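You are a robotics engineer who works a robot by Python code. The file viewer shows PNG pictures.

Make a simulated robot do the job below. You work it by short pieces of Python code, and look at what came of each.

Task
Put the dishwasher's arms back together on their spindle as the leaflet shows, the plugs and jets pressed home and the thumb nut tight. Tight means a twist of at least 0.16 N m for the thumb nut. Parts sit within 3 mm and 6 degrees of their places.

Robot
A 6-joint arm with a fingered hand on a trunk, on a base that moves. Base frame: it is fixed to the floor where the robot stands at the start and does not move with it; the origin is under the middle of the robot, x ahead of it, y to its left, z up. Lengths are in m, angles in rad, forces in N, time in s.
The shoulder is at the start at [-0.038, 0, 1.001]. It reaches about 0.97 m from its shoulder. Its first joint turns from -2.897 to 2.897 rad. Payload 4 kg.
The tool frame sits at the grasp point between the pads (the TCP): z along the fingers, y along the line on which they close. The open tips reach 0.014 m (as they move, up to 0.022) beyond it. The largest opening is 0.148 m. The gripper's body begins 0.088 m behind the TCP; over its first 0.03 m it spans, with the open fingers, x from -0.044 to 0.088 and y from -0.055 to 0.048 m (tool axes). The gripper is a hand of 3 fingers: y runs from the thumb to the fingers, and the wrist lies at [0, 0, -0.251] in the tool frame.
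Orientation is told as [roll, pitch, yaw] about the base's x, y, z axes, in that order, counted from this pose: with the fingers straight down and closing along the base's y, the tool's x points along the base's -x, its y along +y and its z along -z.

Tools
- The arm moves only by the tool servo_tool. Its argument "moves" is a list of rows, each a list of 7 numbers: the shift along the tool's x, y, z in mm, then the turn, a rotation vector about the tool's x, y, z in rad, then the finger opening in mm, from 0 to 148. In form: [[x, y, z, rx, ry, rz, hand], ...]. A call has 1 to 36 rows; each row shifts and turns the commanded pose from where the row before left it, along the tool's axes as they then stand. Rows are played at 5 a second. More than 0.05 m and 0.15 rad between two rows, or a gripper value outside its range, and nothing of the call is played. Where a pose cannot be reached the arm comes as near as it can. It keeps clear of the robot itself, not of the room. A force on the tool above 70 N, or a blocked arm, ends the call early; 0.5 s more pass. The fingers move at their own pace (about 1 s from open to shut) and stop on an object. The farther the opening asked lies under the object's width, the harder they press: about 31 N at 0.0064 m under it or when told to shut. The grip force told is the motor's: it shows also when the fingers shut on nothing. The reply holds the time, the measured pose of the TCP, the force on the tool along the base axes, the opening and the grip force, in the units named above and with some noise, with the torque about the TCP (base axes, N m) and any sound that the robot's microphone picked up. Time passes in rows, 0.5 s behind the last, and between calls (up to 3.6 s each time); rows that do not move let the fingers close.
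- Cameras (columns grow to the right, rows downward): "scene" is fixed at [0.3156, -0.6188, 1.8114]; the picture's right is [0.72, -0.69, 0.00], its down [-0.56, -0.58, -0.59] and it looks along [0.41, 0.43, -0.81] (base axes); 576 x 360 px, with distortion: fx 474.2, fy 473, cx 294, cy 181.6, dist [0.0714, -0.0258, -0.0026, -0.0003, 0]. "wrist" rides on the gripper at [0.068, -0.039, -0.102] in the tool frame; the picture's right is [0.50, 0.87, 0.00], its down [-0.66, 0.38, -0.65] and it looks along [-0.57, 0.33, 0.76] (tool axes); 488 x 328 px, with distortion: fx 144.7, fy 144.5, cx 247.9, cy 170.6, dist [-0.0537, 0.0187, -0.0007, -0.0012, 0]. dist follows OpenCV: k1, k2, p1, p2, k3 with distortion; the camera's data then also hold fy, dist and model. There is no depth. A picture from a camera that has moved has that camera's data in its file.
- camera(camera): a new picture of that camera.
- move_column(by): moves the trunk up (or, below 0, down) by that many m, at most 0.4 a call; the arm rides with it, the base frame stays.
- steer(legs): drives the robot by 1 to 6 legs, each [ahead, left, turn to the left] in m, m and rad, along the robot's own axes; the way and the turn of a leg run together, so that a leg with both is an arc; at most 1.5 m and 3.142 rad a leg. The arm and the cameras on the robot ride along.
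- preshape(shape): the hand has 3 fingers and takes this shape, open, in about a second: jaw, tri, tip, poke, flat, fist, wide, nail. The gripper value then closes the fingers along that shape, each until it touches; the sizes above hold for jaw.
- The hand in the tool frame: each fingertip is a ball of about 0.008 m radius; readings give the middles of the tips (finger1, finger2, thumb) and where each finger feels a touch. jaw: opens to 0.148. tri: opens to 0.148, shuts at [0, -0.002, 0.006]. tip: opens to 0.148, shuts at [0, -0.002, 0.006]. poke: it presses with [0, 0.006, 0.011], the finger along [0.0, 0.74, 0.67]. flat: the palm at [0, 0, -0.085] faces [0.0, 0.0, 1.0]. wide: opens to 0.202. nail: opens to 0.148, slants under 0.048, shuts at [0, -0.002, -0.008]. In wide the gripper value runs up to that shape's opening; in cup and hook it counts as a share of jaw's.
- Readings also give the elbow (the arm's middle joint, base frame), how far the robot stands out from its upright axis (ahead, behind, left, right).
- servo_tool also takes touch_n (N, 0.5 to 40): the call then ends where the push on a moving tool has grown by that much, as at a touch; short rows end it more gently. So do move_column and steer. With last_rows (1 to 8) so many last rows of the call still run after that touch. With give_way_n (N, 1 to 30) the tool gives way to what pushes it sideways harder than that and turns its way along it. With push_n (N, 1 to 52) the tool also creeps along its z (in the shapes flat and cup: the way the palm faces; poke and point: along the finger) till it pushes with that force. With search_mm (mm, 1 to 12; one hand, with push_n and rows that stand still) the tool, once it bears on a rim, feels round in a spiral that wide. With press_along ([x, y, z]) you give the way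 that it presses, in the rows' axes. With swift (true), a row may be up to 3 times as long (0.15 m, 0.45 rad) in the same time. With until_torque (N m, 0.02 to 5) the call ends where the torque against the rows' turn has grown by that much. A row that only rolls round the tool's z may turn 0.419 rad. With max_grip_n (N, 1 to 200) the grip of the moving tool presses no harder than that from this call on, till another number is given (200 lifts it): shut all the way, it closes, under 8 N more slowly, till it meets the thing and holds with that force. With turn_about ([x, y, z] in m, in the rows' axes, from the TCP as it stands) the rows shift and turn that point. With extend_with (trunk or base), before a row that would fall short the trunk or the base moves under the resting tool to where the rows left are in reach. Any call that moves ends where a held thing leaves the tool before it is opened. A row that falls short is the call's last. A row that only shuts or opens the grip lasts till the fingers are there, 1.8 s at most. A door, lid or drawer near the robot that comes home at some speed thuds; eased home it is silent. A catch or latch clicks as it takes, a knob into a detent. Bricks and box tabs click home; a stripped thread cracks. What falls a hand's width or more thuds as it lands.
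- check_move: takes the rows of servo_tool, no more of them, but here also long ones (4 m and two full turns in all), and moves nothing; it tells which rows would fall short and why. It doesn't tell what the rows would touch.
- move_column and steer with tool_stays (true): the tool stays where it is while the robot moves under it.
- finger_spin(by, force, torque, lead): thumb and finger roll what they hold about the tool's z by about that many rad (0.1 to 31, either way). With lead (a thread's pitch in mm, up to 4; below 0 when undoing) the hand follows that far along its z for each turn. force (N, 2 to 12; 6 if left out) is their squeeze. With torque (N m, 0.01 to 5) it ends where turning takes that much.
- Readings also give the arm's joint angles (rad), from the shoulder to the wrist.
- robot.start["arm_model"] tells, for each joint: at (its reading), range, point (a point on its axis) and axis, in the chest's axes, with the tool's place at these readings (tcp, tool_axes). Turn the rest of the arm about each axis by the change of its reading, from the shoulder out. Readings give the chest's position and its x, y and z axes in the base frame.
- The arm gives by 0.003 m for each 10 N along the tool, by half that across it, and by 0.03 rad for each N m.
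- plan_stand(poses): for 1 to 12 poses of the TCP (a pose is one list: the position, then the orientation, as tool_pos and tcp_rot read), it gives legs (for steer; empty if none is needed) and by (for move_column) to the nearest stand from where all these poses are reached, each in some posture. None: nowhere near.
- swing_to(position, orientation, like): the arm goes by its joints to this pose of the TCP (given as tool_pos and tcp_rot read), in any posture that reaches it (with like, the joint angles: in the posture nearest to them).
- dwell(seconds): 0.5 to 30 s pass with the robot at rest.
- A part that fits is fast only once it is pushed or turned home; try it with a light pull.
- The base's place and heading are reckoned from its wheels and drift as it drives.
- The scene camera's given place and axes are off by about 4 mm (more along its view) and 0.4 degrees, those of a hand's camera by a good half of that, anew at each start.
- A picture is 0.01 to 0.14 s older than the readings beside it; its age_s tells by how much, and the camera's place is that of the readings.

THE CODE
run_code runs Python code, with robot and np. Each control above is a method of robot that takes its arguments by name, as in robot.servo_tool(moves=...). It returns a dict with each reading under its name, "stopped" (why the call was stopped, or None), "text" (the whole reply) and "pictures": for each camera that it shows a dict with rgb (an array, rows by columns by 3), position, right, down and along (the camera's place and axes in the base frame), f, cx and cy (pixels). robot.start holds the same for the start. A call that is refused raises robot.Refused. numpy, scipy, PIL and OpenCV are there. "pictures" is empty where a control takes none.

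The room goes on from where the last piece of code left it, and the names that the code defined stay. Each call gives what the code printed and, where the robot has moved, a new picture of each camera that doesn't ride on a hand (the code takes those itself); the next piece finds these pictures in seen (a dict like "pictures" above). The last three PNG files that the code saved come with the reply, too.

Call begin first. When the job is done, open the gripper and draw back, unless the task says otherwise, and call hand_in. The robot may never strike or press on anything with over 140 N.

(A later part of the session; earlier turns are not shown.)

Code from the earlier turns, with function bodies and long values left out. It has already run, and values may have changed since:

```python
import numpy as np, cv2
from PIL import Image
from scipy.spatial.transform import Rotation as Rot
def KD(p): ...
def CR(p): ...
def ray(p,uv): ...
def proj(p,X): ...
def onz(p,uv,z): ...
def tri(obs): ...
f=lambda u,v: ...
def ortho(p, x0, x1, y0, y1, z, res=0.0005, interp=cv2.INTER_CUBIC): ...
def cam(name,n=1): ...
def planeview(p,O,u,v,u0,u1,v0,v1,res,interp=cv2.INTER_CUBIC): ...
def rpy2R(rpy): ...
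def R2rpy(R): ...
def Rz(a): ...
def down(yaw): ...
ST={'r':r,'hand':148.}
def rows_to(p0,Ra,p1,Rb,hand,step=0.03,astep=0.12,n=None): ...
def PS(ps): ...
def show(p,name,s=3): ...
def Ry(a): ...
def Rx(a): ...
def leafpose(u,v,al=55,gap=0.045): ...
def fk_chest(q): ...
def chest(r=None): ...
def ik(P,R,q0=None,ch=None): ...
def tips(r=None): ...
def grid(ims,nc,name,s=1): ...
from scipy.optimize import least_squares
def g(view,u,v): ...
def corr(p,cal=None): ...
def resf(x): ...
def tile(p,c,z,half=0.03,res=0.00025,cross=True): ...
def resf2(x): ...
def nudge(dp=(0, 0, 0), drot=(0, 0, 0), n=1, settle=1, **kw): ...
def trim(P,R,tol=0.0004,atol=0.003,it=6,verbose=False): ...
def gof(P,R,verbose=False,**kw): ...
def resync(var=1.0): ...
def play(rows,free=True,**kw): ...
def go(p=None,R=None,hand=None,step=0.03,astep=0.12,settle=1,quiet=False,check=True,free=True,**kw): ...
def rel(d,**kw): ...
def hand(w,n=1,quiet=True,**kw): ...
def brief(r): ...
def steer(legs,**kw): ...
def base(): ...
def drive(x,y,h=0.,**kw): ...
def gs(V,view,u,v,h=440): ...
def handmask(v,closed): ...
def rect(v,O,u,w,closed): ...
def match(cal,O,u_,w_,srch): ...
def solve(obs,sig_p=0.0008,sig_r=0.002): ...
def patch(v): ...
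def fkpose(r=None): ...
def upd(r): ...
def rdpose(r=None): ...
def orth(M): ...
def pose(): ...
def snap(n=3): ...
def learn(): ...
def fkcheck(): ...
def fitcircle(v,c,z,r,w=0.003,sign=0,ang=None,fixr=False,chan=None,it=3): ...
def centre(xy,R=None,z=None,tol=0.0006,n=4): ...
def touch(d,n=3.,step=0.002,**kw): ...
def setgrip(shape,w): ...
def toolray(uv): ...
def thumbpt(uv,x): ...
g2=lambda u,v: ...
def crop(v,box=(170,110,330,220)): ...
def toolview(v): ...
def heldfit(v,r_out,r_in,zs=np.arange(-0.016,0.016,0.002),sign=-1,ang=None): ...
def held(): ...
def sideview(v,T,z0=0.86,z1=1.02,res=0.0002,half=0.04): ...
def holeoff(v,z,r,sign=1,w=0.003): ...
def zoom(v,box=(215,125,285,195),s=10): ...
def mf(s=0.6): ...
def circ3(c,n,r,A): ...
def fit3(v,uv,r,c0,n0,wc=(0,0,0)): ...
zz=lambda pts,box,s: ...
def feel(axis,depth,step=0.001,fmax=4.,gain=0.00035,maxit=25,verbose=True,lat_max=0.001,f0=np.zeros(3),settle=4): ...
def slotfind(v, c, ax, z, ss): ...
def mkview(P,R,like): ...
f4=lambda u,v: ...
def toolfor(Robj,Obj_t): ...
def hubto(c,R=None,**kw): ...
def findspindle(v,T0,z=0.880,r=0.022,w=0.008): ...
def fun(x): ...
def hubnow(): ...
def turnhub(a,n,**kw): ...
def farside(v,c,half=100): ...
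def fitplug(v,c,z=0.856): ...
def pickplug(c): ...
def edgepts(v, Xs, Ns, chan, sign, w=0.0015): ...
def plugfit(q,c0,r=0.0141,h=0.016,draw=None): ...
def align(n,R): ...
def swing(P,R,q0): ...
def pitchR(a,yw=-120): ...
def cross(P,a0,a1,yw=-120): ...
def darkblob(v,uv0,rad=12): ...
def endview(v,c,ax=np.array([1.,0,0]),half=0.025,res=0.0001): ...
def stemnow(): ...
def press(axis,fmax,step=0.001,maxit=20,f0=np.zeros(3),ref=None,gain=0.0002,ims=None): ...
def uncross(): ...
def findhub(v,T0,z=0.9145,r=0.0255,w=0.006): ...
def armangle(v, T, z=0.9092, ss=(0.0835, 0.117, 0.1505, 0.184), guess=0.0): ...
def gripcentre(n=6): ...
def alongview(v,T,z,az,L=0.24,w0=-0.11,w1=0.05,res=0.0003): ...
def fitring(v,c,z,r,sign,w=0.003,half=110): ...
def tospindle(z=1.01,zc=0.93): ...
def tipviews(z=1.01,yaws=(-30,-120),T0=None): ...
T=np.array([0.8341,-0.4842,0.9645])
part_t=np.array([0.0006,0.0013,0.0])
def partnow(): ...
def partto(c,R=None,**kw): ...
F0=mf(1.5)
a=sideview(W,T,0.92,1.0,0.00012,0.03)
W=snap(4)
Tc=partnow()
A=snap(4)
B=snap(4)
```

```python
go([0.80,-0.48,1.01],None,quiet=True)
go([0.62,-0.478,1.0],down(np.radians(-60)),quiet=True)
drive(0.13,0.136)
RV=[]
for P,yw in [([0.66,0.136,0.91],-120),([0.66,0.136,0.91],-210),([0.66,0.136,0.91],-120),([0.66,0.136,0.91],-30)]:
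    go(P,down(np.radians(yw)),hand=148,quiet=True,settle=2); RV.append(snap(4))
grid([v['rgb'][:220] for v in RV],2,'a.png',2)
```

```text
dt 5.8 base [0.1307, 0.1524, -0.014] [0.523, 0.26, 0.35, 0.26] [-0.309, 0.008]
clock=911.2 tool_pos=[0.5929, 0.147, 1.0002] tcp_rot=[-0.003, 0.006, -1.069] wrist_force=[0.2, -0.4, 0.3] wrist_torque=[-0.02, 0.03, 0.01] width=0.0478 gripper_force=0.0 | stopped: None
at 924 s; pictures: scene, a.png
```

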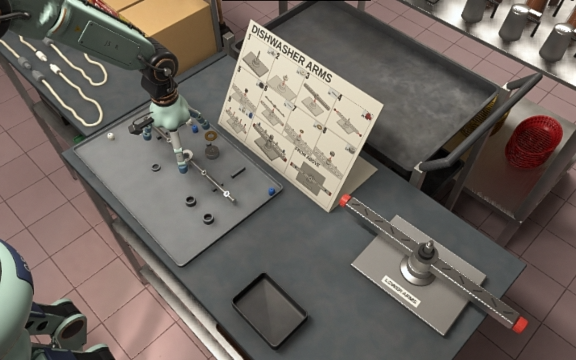

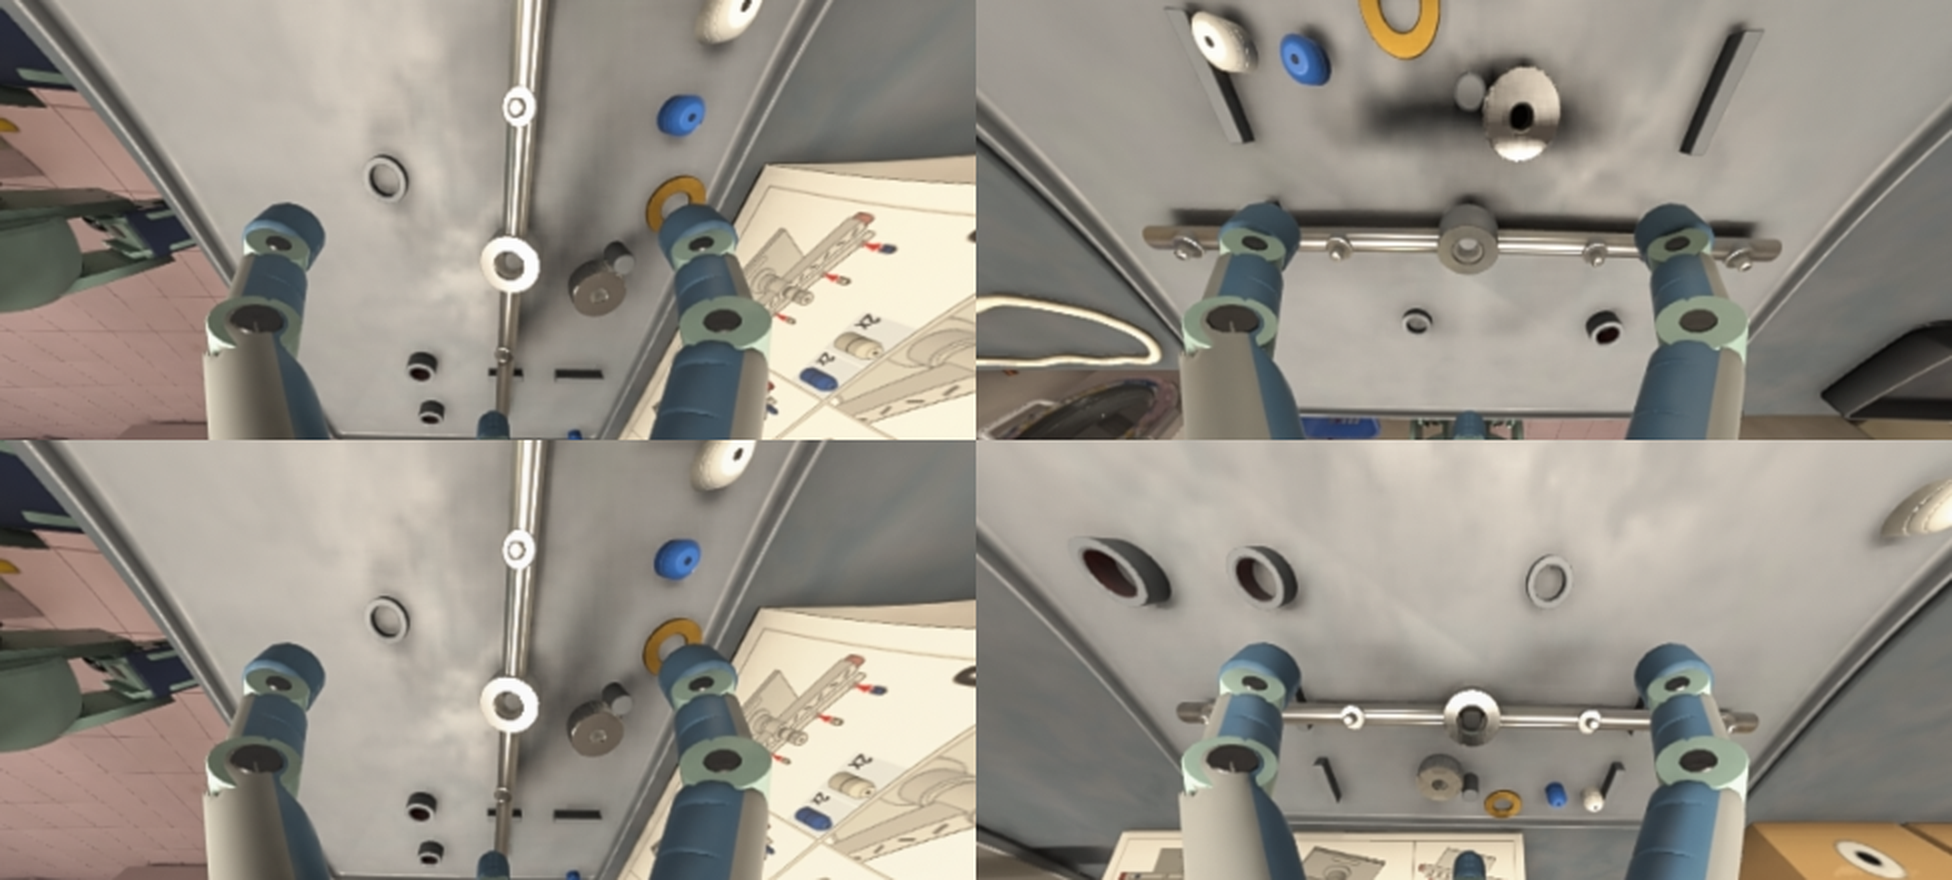

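```python
H,res=tri([gs(RV,0,510,264),gs(RV,1,1468,251),gs(RV,2,509,704),gs(RV,3,1472,720)]); print(H,np.abs(res).max())
for v in RV: print(fitcircle(v,H,H[2],0.0175,w=0.002)[:2],fitcircle(v,H,H[2],0.009,w=0.002)[:2])
print('stub L',tri([gs(RV,0,516,107),gs(RV,1,1336,253),gs(RV,2,516,550),gs(RV,3,1592,723)]))
print('stub R',tri([gs(RV,0,503,358),gs(RV,1,1599,258),gs(RV,3,1348,719)]))
eL,_=tri([gs(RV,1,1144,237),gs(RV,3,1758,722)]); eR,_=tri([gs(RV,1,1781,249),gs(RV,3,1177,713)]); print(eL,eR,np.degrees(np.arctan2(*(eL-eR)[[1,0]])))
grid([ortho(v,H[0]-0.03,H[0]+0.03-1e-9,H[1]-0.2,H[1]+0.2-1e-9,0.842,0.00022) for v in (RV[1],RV[3])],1,'a.png')
```

```text
[0.6689 0.1377 0.8519] 0.6
(array([0.6679, 0.1363, 0.8519]), np.float64(0.018129501431885502)) (array([0.6679, 0.1371, 0.8519]), np.float64(0.009109857093768079))
(array([0.6717, 0.1375, 0.8519]), np.float64(0.018445383102801208)) (array([0.6676, 0.138 , 0.8519]), np.float64(0.008171639667539836))
(array([0.6681, 0.1361, 0.8519]), np.float64(0.01836079087245884)) (array([0.6687, 0.1371, 0.8519]), np.float64(0.009213459933720159))
(array([0.6696, 0.1368, 0.8519]), np.float64(0.019117277070179156)) (array([0.6685, 0.1367, 0.8519]), np.float64(0.0092104099656358))
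stub L (array([0.6694, 0.2118, 0.8555]), [array([0.7, 0.1]), array([0.6, 0.1]), array([-0.2,  0. ]), array([ 0.6, -0.1])])
stub R (array([0.6659, 0.0617, 0.8545]), [array([0. , 0.7]), array([ 0. , -0.4]), array([ 0.7, -0.5])])
[0.6756 0.3321 0.8429] [ 0.6666 -0.0579  0.8431] 88.67894063894774
at 924 s; pictures: a.png
```

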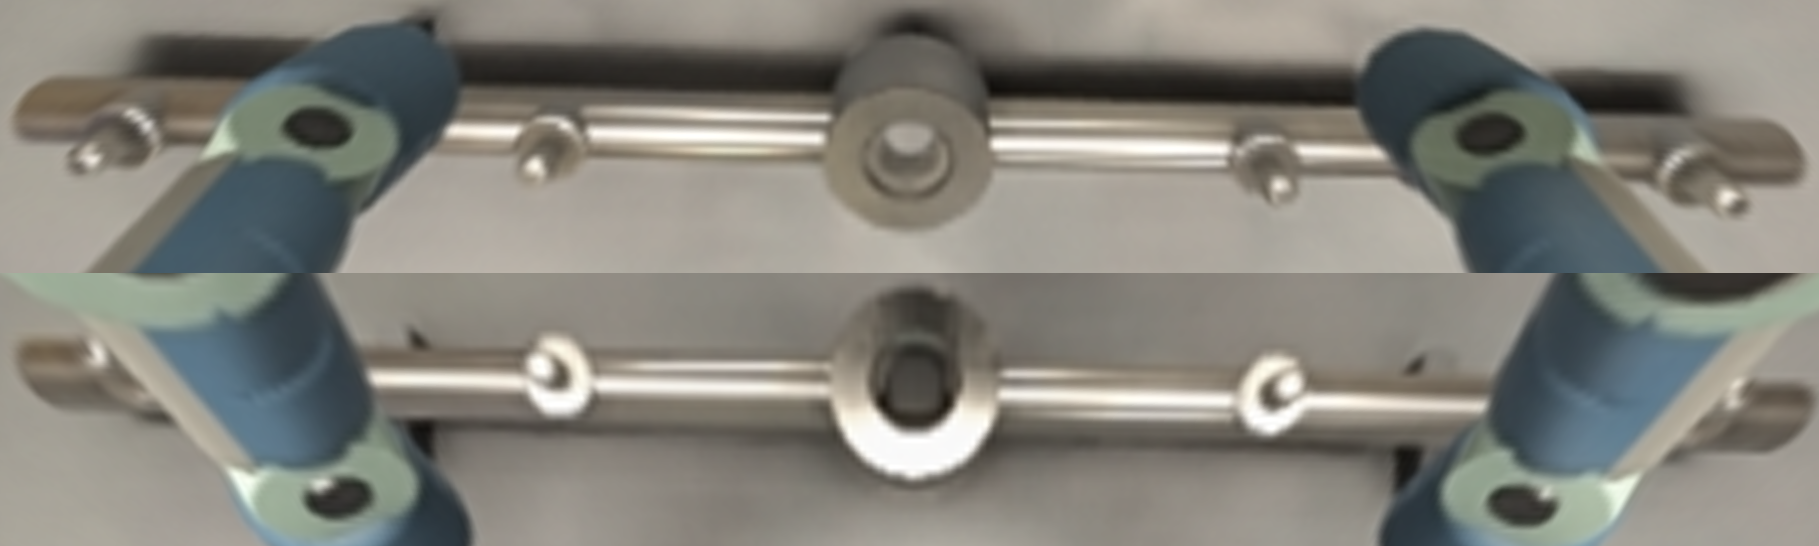

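```python
H=np.array([0.6685,0.137,0.8525]); Rg=down(np.radians(-31.4))
go([H[0]-0.0015,H[1],0.90],Rg,quiet=True)
setgrip('jaw',56)
go([H[0]-0.0015,H[1],0.872],step=0.006,quiet=True,settle=2)
r=go([H[0]-0.0015,H[1],0.8495],step=0.002,touch_n=3,settle=2)
Wb=snap(4); print(fitcircle(Wb,H,H[2],0.009,w=0.002),pose()[0]); F0=mf(1.5)
r=hand(0,3,max_grip_n=5); r=hand(0,3,quiet=False,max_grip_n=16); print(tips())
r=touch([0,0,0.028],6,0.002); print(mf(1)-F0)
W=snap(4); grid([Wb['rgb'][110:215],W['rgb'][110:215]],1,'a.png',4)
```

```text
jaw width 0.0563 [[0.0312, 0.0184, 0.0065], [-0.0314, 0.0177, 0.0062], [-0.0002, -0.0358, 0.0063]]
clock=932.3 tool_pos=[0.6663, 0.1363, 0.8518] tcp_rot=[-0.002, 0.0, -0.546] wrist_force=[0.5, 0.0, -0.8] mean force=[0.23, -0.3, 0.1] wrist_torque=[0.04, 0.01, 0.02] width=0.0563 gripper_force=0.0 | stopped: None
(array([0.6673, 0.1368, 0.8525]), np.float64(0.0090038446595997), 0.0003983258784676308) [0.6654 0.1363 0.8498]
clock=937.0 tool_pos=[0.6661, 0.1361, 0.8496] tcp_rot=[-0.002, 0.0, -0.546] wrist_force=[0.8, 0.0, -1.0] mean force=[-0.14, -0.41, 0.21] wrist_torque=[0.0, -0.02, 0.01] width=0.0301 gripper_force=16.1 | stopped: None
   > touch: [[0.0113, 0.0081, 0.0054], [-0.0217, 0.0125, 0.0062], [-0.0008, -0.0142, 0.0049]]
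[[ 0.0168  0.0097  0.0062]
 [-0.0258  0.0151  0.0061]
 [-0.0006 -0.0195  0.0048]]
clock=940.3 tool_pos=[0.666, 0.136, 0.8783] tcp_rot=[-0.004, 0.0, -0.546] wrist_force=[-0.7, 0.7, -0.7] wrist_torque=[-0.02, -0.01, 0.0] width=0.0305 gripper_force=16.3 | stopped: None
   > touch: [[0.011, 0.0077, 0.0052], [-0.0214, 0.0116, 0.0063], [-0.0007, -0.0137, 0.0038]]
   fk [0.6656 0.1363 0.8769]
[-0.1 -0.3 -2.1]
at 941 s; pictures: scene, a.png
```

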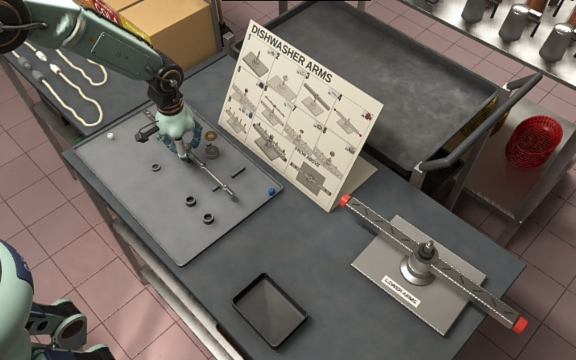

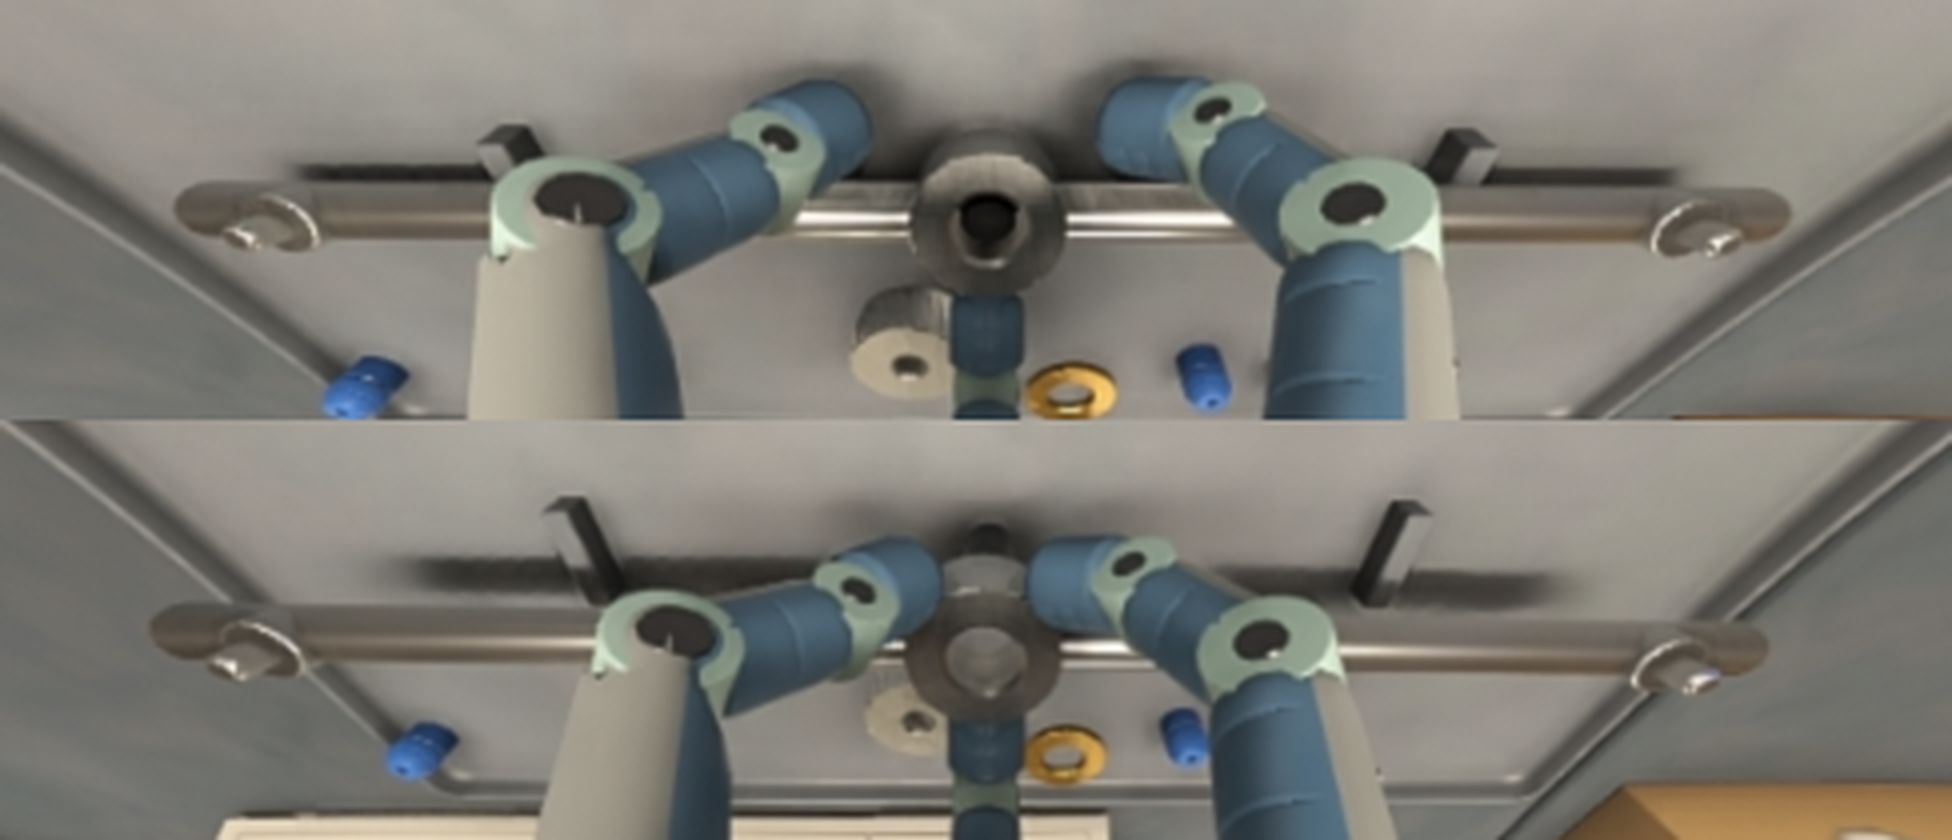

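```python
g4=lambda u,v:((u+.5)/4-.5,110+(v+.5)/4-.5)
mod=[((243,234),0.8595),((1722,243),0.8595),((174,208),0.843),((1791,214),0.843),((989,227),0.8525),((988,296),0.8525),((990,127),0.831)]
Xr=np.array([onz(Wb,g4(*a),z) for a,z in mod]); print(Xr); Hc=Xr[4].copy(); Hc[2]=0.8425; Xr=Xr-Hc
go([0.64,0.137,0.99],step=0.015,quiet=True)
go([0.60,0.15,1.0],step=0.015,quiet=True)
drive(0.155,-0.478)
if abs(base()[0]-0.161)>0.005 or abs(base()[1]+0.478)>0.02: drive(0.162,-0.478)
go([0.70,-0.482,1.012],down(np.radians(-26.7)),step=0.015,astep=0.04,quiet=True)
go([0.836,-0.482,1.012],None,step=0.015,settle=3)
W=snap(4); grid([W['rgb'][80:215]],1,'a.png',4); grid([tile(W,T,0.9645,0.02,0.00005),tile(W,T,0.9255,0.02,0.00005)],2,'t.png')
```

```text
[[ 0.6603 -0.0236  0.8595]
 [ 0.6698  0.2976  0.8595]
 [ 0.6652 -0.061   0.843 ]
 [ 0.6756  0.334   0.843 ]
 [ 0.6675  0.1368  0.8525]
 [ 0.6896  0.1359  0.8525]
 [ 0.6548  0.1372  0.831 ]]
dt 6.6 base [0.1642, -0.4886, 0.02] [0.534, 0.26, 0.35, 0.26] [-0.309, 0.008]
clock=950.9 tool_pos=[0.6297, -0.4702, 0.9961] tcp_rot=[-0.004, 0.0, -0.511] wrist_force=[0.1, -0.7, -1.7] wrist_torque=[0.0, -0.01, -0.02] width=0.0304 gripper_force=16.0 | stopped: None
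   > touch: [[0.0108, 0.0077, 0.0054], [-0.0219, 0.0108, 0.005], [-0.0013, -0.0156, 0.0041]]
clock=955.7 tool_pos=[0.8342, -0.4808, 1.0125] tcp_rot=[0.0, -0.004, -0.468] wrist_force=[-0.2, 0.3, -1.6] mean force=[0.11, 0.09, -1.9] wrist_torque=[-0.01, 0.03, 0.02] width=0.0295 gripper_force=15.7 | stopped: None
   > touch: [[0.0103, 0.0081, 0.0056], [-0.0215, 0.0108, 0.0062], [-0.0011, -0.0147, 0.0051]]
at 956 s; pictures: scene, a.png, t.png
```

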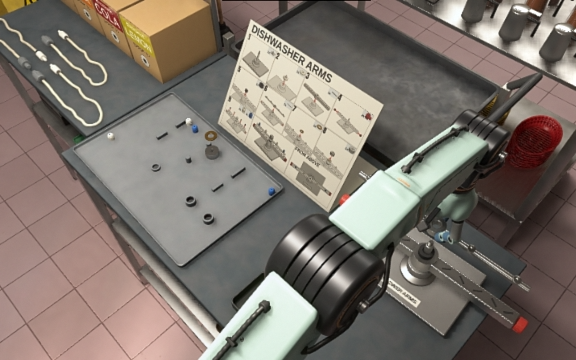

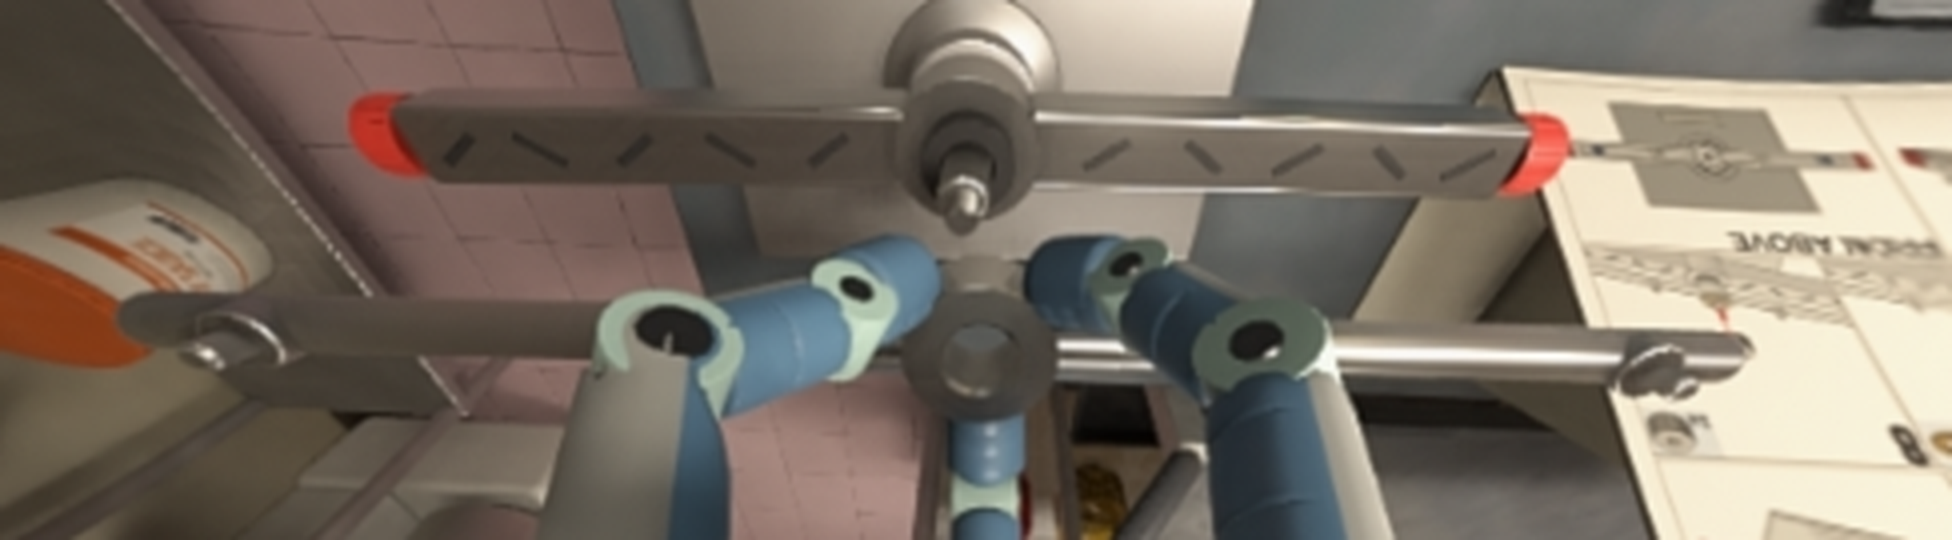

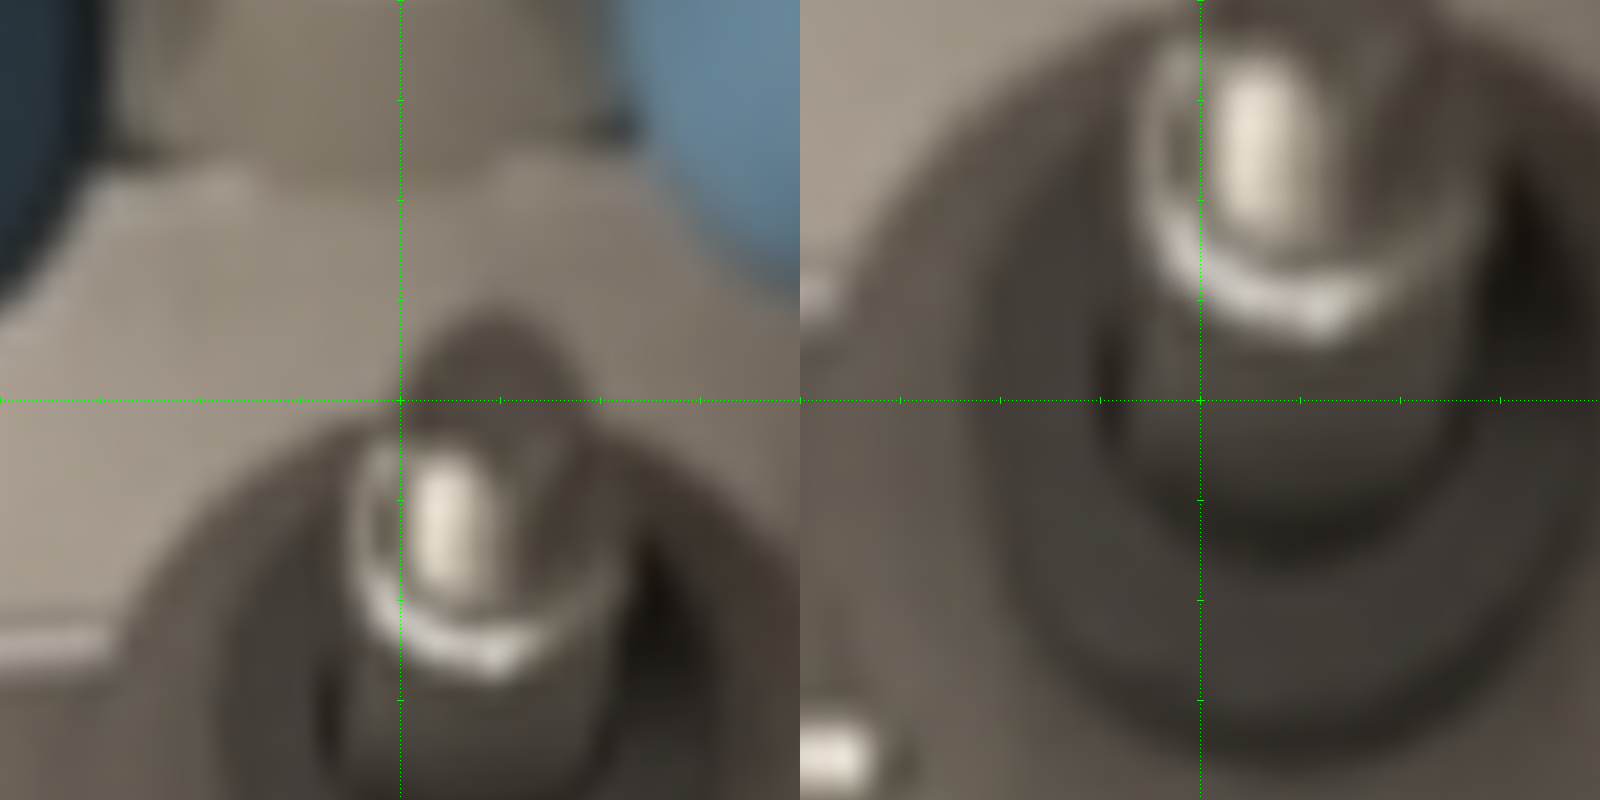

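```python
g5=lambda u,v:((u+.5)/4-.5,80+(v+.5)/4-.5)
uv=np.array([g5(*a) for a in [(205,353),(1685,387),(117,318),(1753,351),(980,361),(979,422),(984,255)]])
Pw,Rw=W['tool']
def fun(x): return (proj(W,x[:3]+Xr@Rot.from_rotvec(x[3:]).as_matrix().T)-uv).ravel()
s=least_squares(fun,np.r_[Pw,0,0,0.06],x_scale=0.001); print(s.x,np.degrees(s.x[3:]),np.round(s.fun,1),np.degrees(np.sqrt(np.diag(np.linalg.inv(s.jac.T@s.jac)))[3:]*0.4))
Rh=Rot.from_rotvec(s.x[3:]).as_matrix(); up=Rh[:,2]; print('up',up,'hub in hand',Rw.T@(s.x[:3]-Pw)); gc=gripcentre(4)
X=onz(W,np.array([g5(458,150),g5(1468,165)]),0.9092); azw=np.degrees(np.arctan2(*(X[1]-X[0])[[1,0]])); print('wash arm az',azw,X.mean(0))
```

```text
[ 0.8387 -0.4822  1.0067 -0.0101  0.0802  0.0464] [-0.5795  4.5967  2.6566] [-0.5  0.6  0.3  0.1  0.5  0.3 -0.4  0.8  0.3 -0.8 -0.2 -0.5 -0.1 -0.5] [0.062  0.8217 0.0599]
up [0.0799 0.012  0.9967] hub in hand [-0.0031  0.0005  0.0055]
  grip centre [-6.1   2.37] r 17.81 z [4.8 6.  5. ]
wash arm az 92.33986079915825 [ 0.8356 -0.4891  0.9092]
at 958 s; pictures: scene
```

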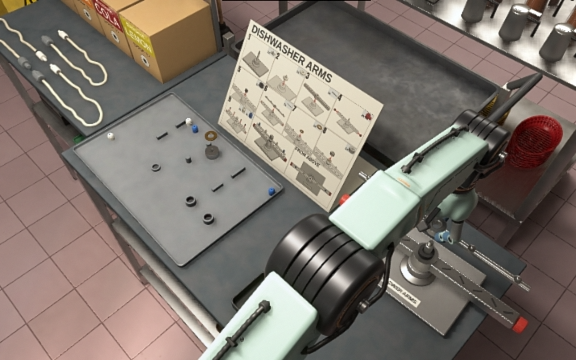

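```python
for dz in (0.002,0.004,0.006): 
    c=fitcircle(W,Pw+[0.006,0,0],Pw[2]+dz,0.018,w=0.003,ang=np.r_[np.arange(30,70,4),np.arange(-70,-30,4),np.arange(130,230,4)]); print(dz,Rw.T@(c[0]-Pw)*1000,c[1:])
Rh=Rot.from_rotvec([-0.0101,0.07,0.0464]).as_matrix(); up=Rh[:,2]
armax=Rh@np.array([np.cos(np.radians(88.5)),np.sin(np.radians(88.5)),0])
Obj_t=Rw.T@np.c_[armax,np.cross(up,armax),up]; hubc_t=np.array([-0.0053,0.0017,0.006])
Ra_=toolfor(Rz(np.radians(92.7)),Obj_t)
T=np.array([0.834,-0.4885,0.9645])
hubto([T[0],T[1],0.982],step=0.005,astep=0.015,settle=3,quiet=True); F0=mf(1.5); print(hubnow(),F0)
W=snap(4); a=sideview(W,T,0.92,1.01,0.00012,0.03)
r=hubto([T[0],T[1],0.957],step=0.0015,touch_n=2.5,free=False); print(hubnow(),mf()-F0)
W=snap(4); grid([a,sideview(W,T,0.92,1.01,0.00012,0.03)],2,'a.png')
```

```text
0.002 [-6.6361  2.2523 -1.9712] (np.float64(0.019360946199652992), 0.00045548112059774076)
0.004 [-5.0762  1.4372 -3.9782] (np.float64(0.018988461594729264), 0.00041455693708887693)
0.006 [-3.5206  0.6304 -5.9852] (np.float64(0.018596617087525733), 0.00043614553736951757)
[ 0.8336 -0.4904  0.9829] [ 0.14 -0.07 -1.85]
clock=965.1 tool_pos=[0.8273, -0.4889, 0.9679] tcp_rot=[0.043, -0.056, -0.44] wrist_force=[-0.2, 0.0, -1.9] wrist_torque=[-0.02, 0.04, -0.02] width=0.0301 gripper_force=15.2 | stopped: stopped in row 16: the force on the tool changed by as much as was asked; the commanded pose now lies on the row's line, as far along as the tool got
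   > touch: [[0.0111, 0.0083, 0.0055], [-0.0212, 0.0109, 0.0053], [-0.0009, -0.0152, 0.005]]
   > stopped in row 16: the force on the tool changed by as much as was asked; the commanded pose now lies on the row's line, as far along as the tool got
[ 0.8343 -0.4901  0.9628] [-0.92 -0.3   0.74]
at 966 s; pictures: scene, a.png
```

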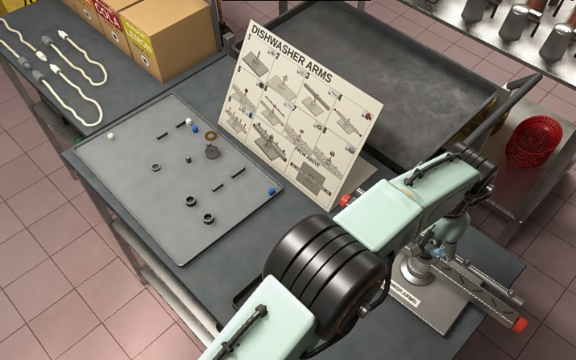

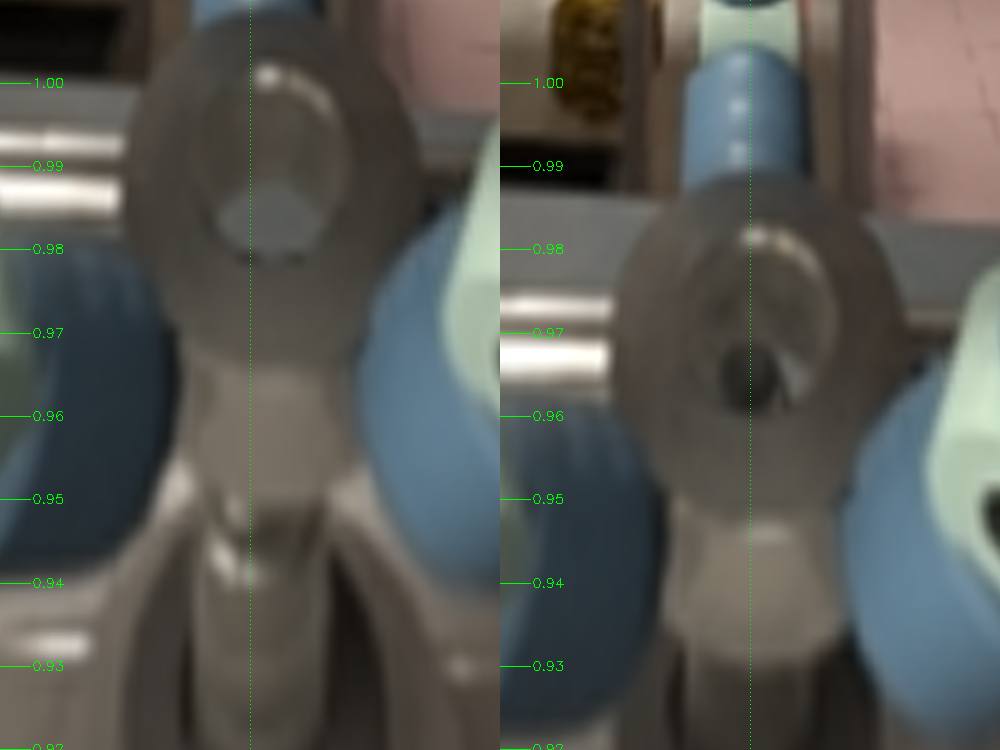

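```python
nudge([-0.0005,0.001,0.0005],settle=1)
r=feel([0,0,-1],0.016,step=0.0012,maxit=22,fmax=4,f0=F0,gain=0.0004); print(hubnow(),r['wrist_torque'])
W=snap(4); grid([W['rgb'][80:215]],1,'a.png',4)
```

```text
[-0.2  0.1 -1.2] [ 0.8277 -0.4864  0.9681] [ 0.2 -0.1  0.5] 0.0301 15.7 []
   [ 0.   0.  -1.1] [ 0.8271 -0.4872  0.967 ] [-0.4  1.3  3.2] 0.03 16.0 []
   [-0.2  0.5 -0.3] [ 0.8271 -0.4872  0.9669] [-0.2  1.3  3.6] 0.03 16.3 []
   [-0.1  0.5 -0.1] [ 0.8269 -0.4873  0.9663] [0.  0.4 4.3] 0.03 16.4 []
   [0.  0.  0.1] [ 0.8269 -0.4873  0.9663] [-0.3  0.6  4.2] 0.0305 15.9 []
   [-0.1  0.2  0.1] [ 0.828  -0.4864  0.9679] [-0.7 -0.3  2.3] 0.031 16.1 []
   [-0.3 -0.1 -0.5] [ 0.8275 -0.4865  0.9673] [-0.7 -0.2  3.7] 0.031 16.3 []
   [-0.3 -0.1 -0.1] [ 0.8275 -0.4865  0.9673] [-0.5  0.1  4.1] 0.031 16.0 []
   [-0.2  0.   0. ] [ 0.8275 -0.4865  0.9673] [-0.2 -0.2  4. ] 0.0307 16.0 []
   [ 0.  0. -0.] [ 0.8274 -0.4865  0.9673] [-0.4  0.1  4.1] 0.0307 16.1 []
   [-0.  0.  0.] [ 0.8274 -0.4865  0.9674] [-0.5 -0.1  4. ] 0.0305 16.1 []
   [-0.2 -0.1 -0. ] [ 0.8266 -0.4865  0.9673] [-0.6 -0.2  2.1] 0.0303 16.3 []
   [-0.3 -0.1 -0.6] [ 0.8263 -0.4865  0.9667] [-0.4 -0.4  3.4] 0.0304 16.0 []
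   [-0.2 -0.1 -0.2] [ 0.8263 -0.4865  0.9667] [-0.2 -0.2  3.7] 0.0304 16.0 []
   [ 0.   0.  -0.1] [ 0.8263 -0.4865  0.9667] [-0.5 -0.3  3.7] 0.0305 16.0 []
   [-0.2 -0.1 -0.1] [ 0.8263 -0.4865  0.9667] [-0.6 -0.1  3.4] 0.0305 15.9 []
   [-0.2 -0.  -0.2] [ 0.826  -0.486   0.9665] [-0.3  0.3  0.3] 0.0305 16.1 []
   [ 0.   0.  -1.1] [ 0.826  -0.486   0.9663] [-0.7  0.2  1.2] 0.0305 15.9 []
   [-0.3  0.1 -0.8] [ 0.8249 -0.4865  0.9643] [-0.9 -0.5  2.2] 0.0305 15.5 []
   [-0.4 -0.2 -0.5] [ 0.825  -0.4874  0.9623] [-0.6 -0.4 -0.4] 0.0305 16.4 []
   [-0.3 -0.2 -1.2] [ 0.8242 -0.4874  0.9619] [-0.4 -0.1  0.1] 0.0305 15.7 []
   [ 0.   0.  -1.2] [ 0.8242 -0.4876  0.9604] [ 1.9 -0.7  1.2] 0.0305 16.3 []
[ 0.8301 -0.4882  0.9548] [0.02, -0.03, -0.02]
at 1000 s; pictures: scene, a.png
```

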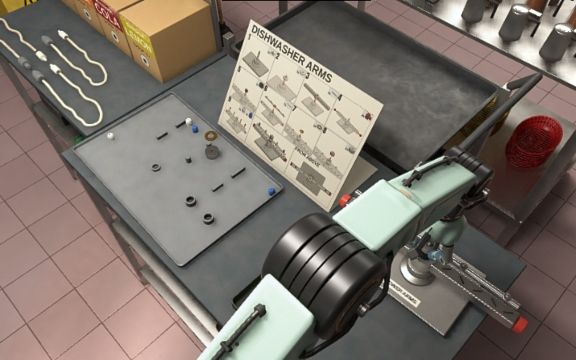

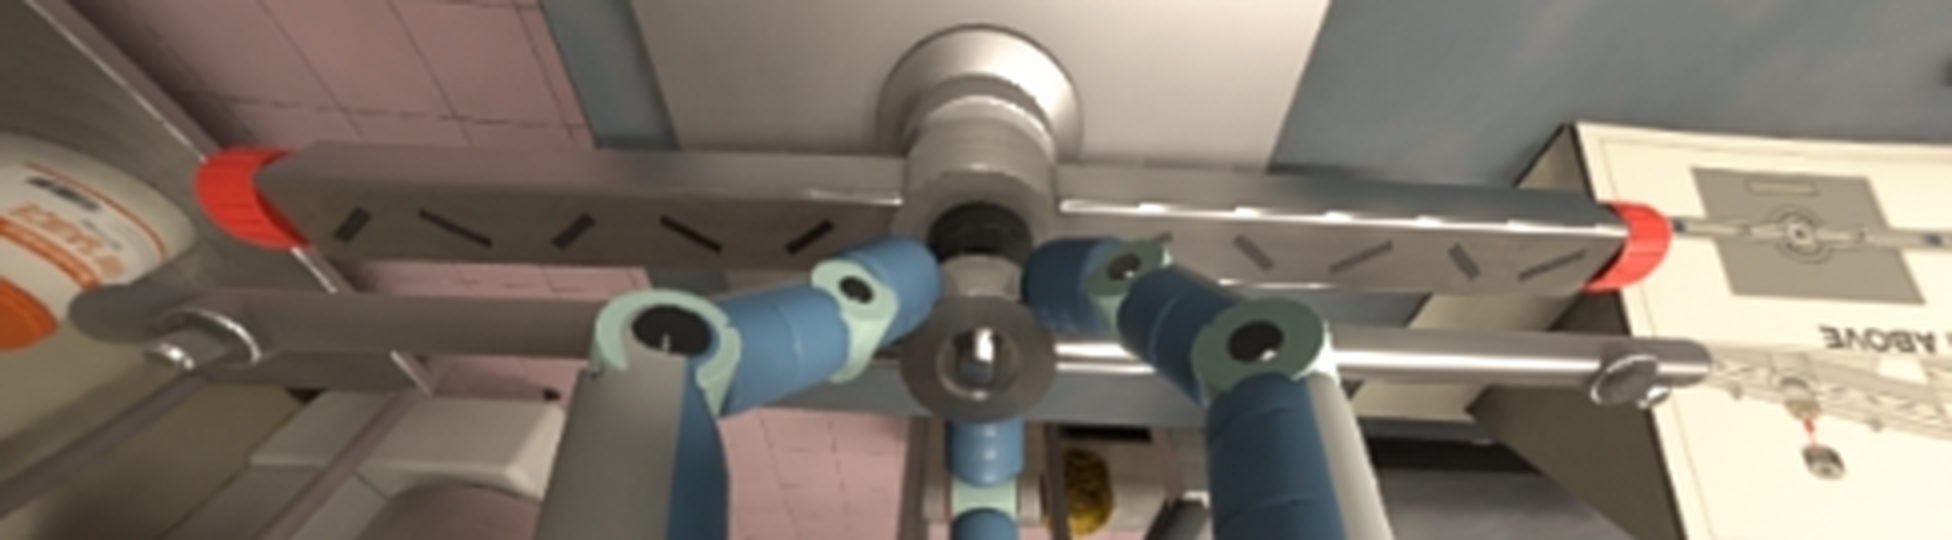

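```python
import inspect
print(hubnow(), F0, T)
```

```text
[ 0.8301 -0.4882  0.9548] [ 0.14 -0.07 -1.85] [ 0.834  -0.4885  0.9645]
at 1000 s; pictures: none, as the robot has not moved
```

```python
print(mf(1.0)-F0, held())
r=feel([0,0,-1],0.02,step=0.002,fmax=5.,maxit=14,f0=F0)
print(hubnow())
v=snap(3); show(v,'w.png',3)
```

```text
[ 2.44 -0.72  1.45] (0.0305, 15.9, [[0.0101, 0.007, 0.005], [-0.0219, 0.0114, 0.0053], [-0.0016, -0.0146, 0.0052]])
   [ 0.7 -0.3 -1. ] [ 0.8252 -0.4881  0.959 ] [ 0.1  0.2 -0.3] 0.031 16.2 []
   [ 0.   0.  -1.6] [ 0.8257 -0.4874  0.9578] [-0.3  0.1  0.7] 0.031 16.1 []
   [ 0.   0.  -1.3] [ 0.8248 -0.4874  0.9558] [-0.   0.4  2.9] 0.031 15.7 []
   [ 0.   0.  -0.6] [ 0.8247 -0.4874  0.9559] [0.3 0.1 4.1] 0.0312 16.0 []
   [ 0.   0.  -0.3] [ 0.8247 -0.4874  0.9558] [0.6 0.2 4.3] 0.0312 16.5 []
   [ 0.2  0.1 -0.2] [ 0.8247 -0.4874  0.9558] [0.7 0.4 4. ] 0.0312 15.6 []
   [ 0.2  0.1 -0.3] [ 0.8258 -0.4876  0.9568] [-1.1 -0.7  6.2] 0.0312 16.2 []
   [-0.4 -0.3  0.3] [ 0.825  -0.4875  0.956 ] [0.1 0.1 6.4] 0.0311 15.8 []
   [0.  0.  0.4] [ 0.8252 -0.4875  0.9559] [ 0.4 -0.2  4.8] 0.0313 16.0 []
   [ 0.   0.  -0.1] [ 0.8259 -0.4875  0.9566] [ 0.6 -0.   5. ] 0.0304 16.2 []
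   [ 0.2 -0.   0. ] [ 0.8253 -0.4875  0.9565] [0.3 0.1 2.7] 0.0304 16.0 []
   [ 0.   0.  -0.7] [ 0.8255 -0.4875  0.9566] [0.3 0.3 4. ] 0.0304 15.7 []
   [ 0.   0.  -0.3] [ 0.825  -0.4875  0.956 ] [ 0.3 -0.   6.6] 0.0304 15.7 []
   [ 0.  -0.   0.5] [ 0.8259 -0.4876  0.956 ] [-1.  -0.8  4.7] 0.0308 15.7 []
[ 0.8319 -0.4882  0.9504]
at 1023 s; pictures: scene, w.png
```

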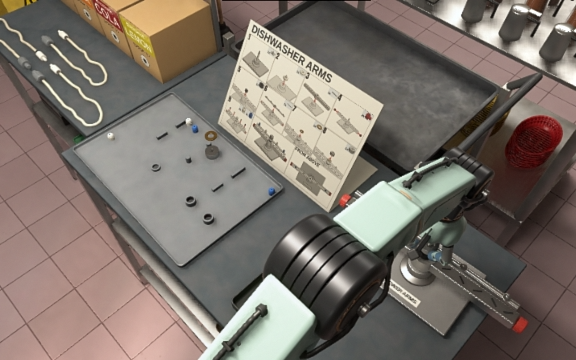

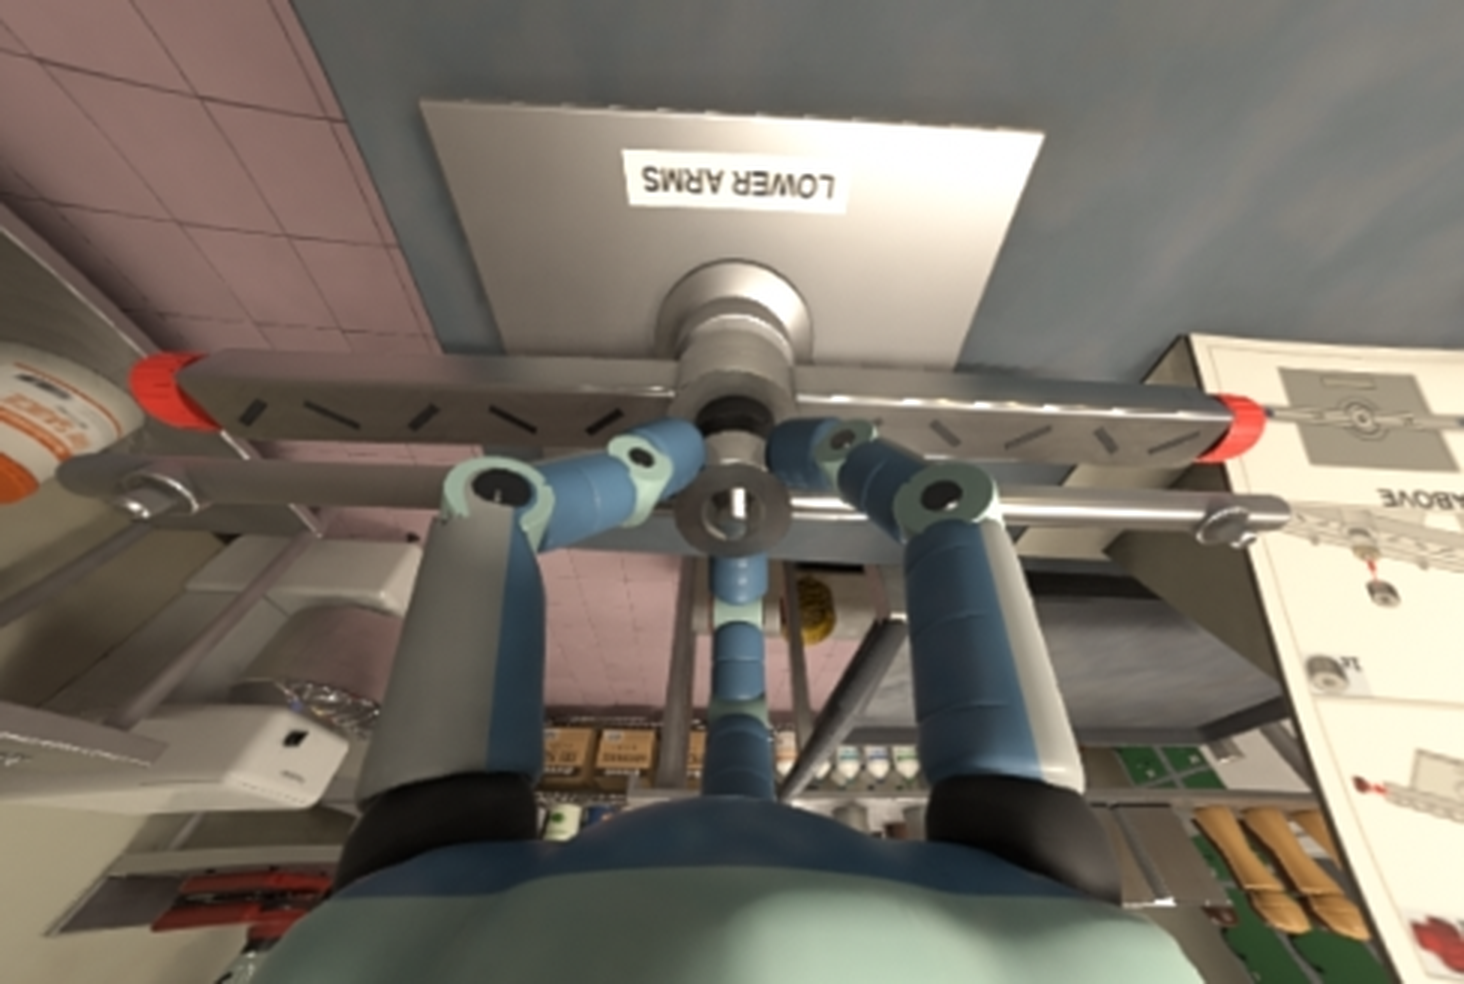

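```python
v=snap(6)
im=Image.fromarray(v['rgb'][110:210,196:296]).resize((1000,1000),Image.BICUBIC); im.save('w.png')
s=cam('scene',6)
Image.fromarray(s['rgb'][190:360,330:576]).resize((1476,1020),Image.BICUBIC).save('s.png')
print(pose(), hubc_t, ST['r']['wrist_torque'])
```

```text
(array([ 0.8259, -0.4876,  0.956 ]), array([[-0.9036,  0.4225,  0.0706],
       [ 0.4246,  0.9052,  0.0166],
       [-0.057 ,  0.045 , -0.9974]])) [-0.0053  0.0017  0.006 ] [-0.03, 0.05, -0.02]
at 1023 s; pictures: w.png, s.png
```

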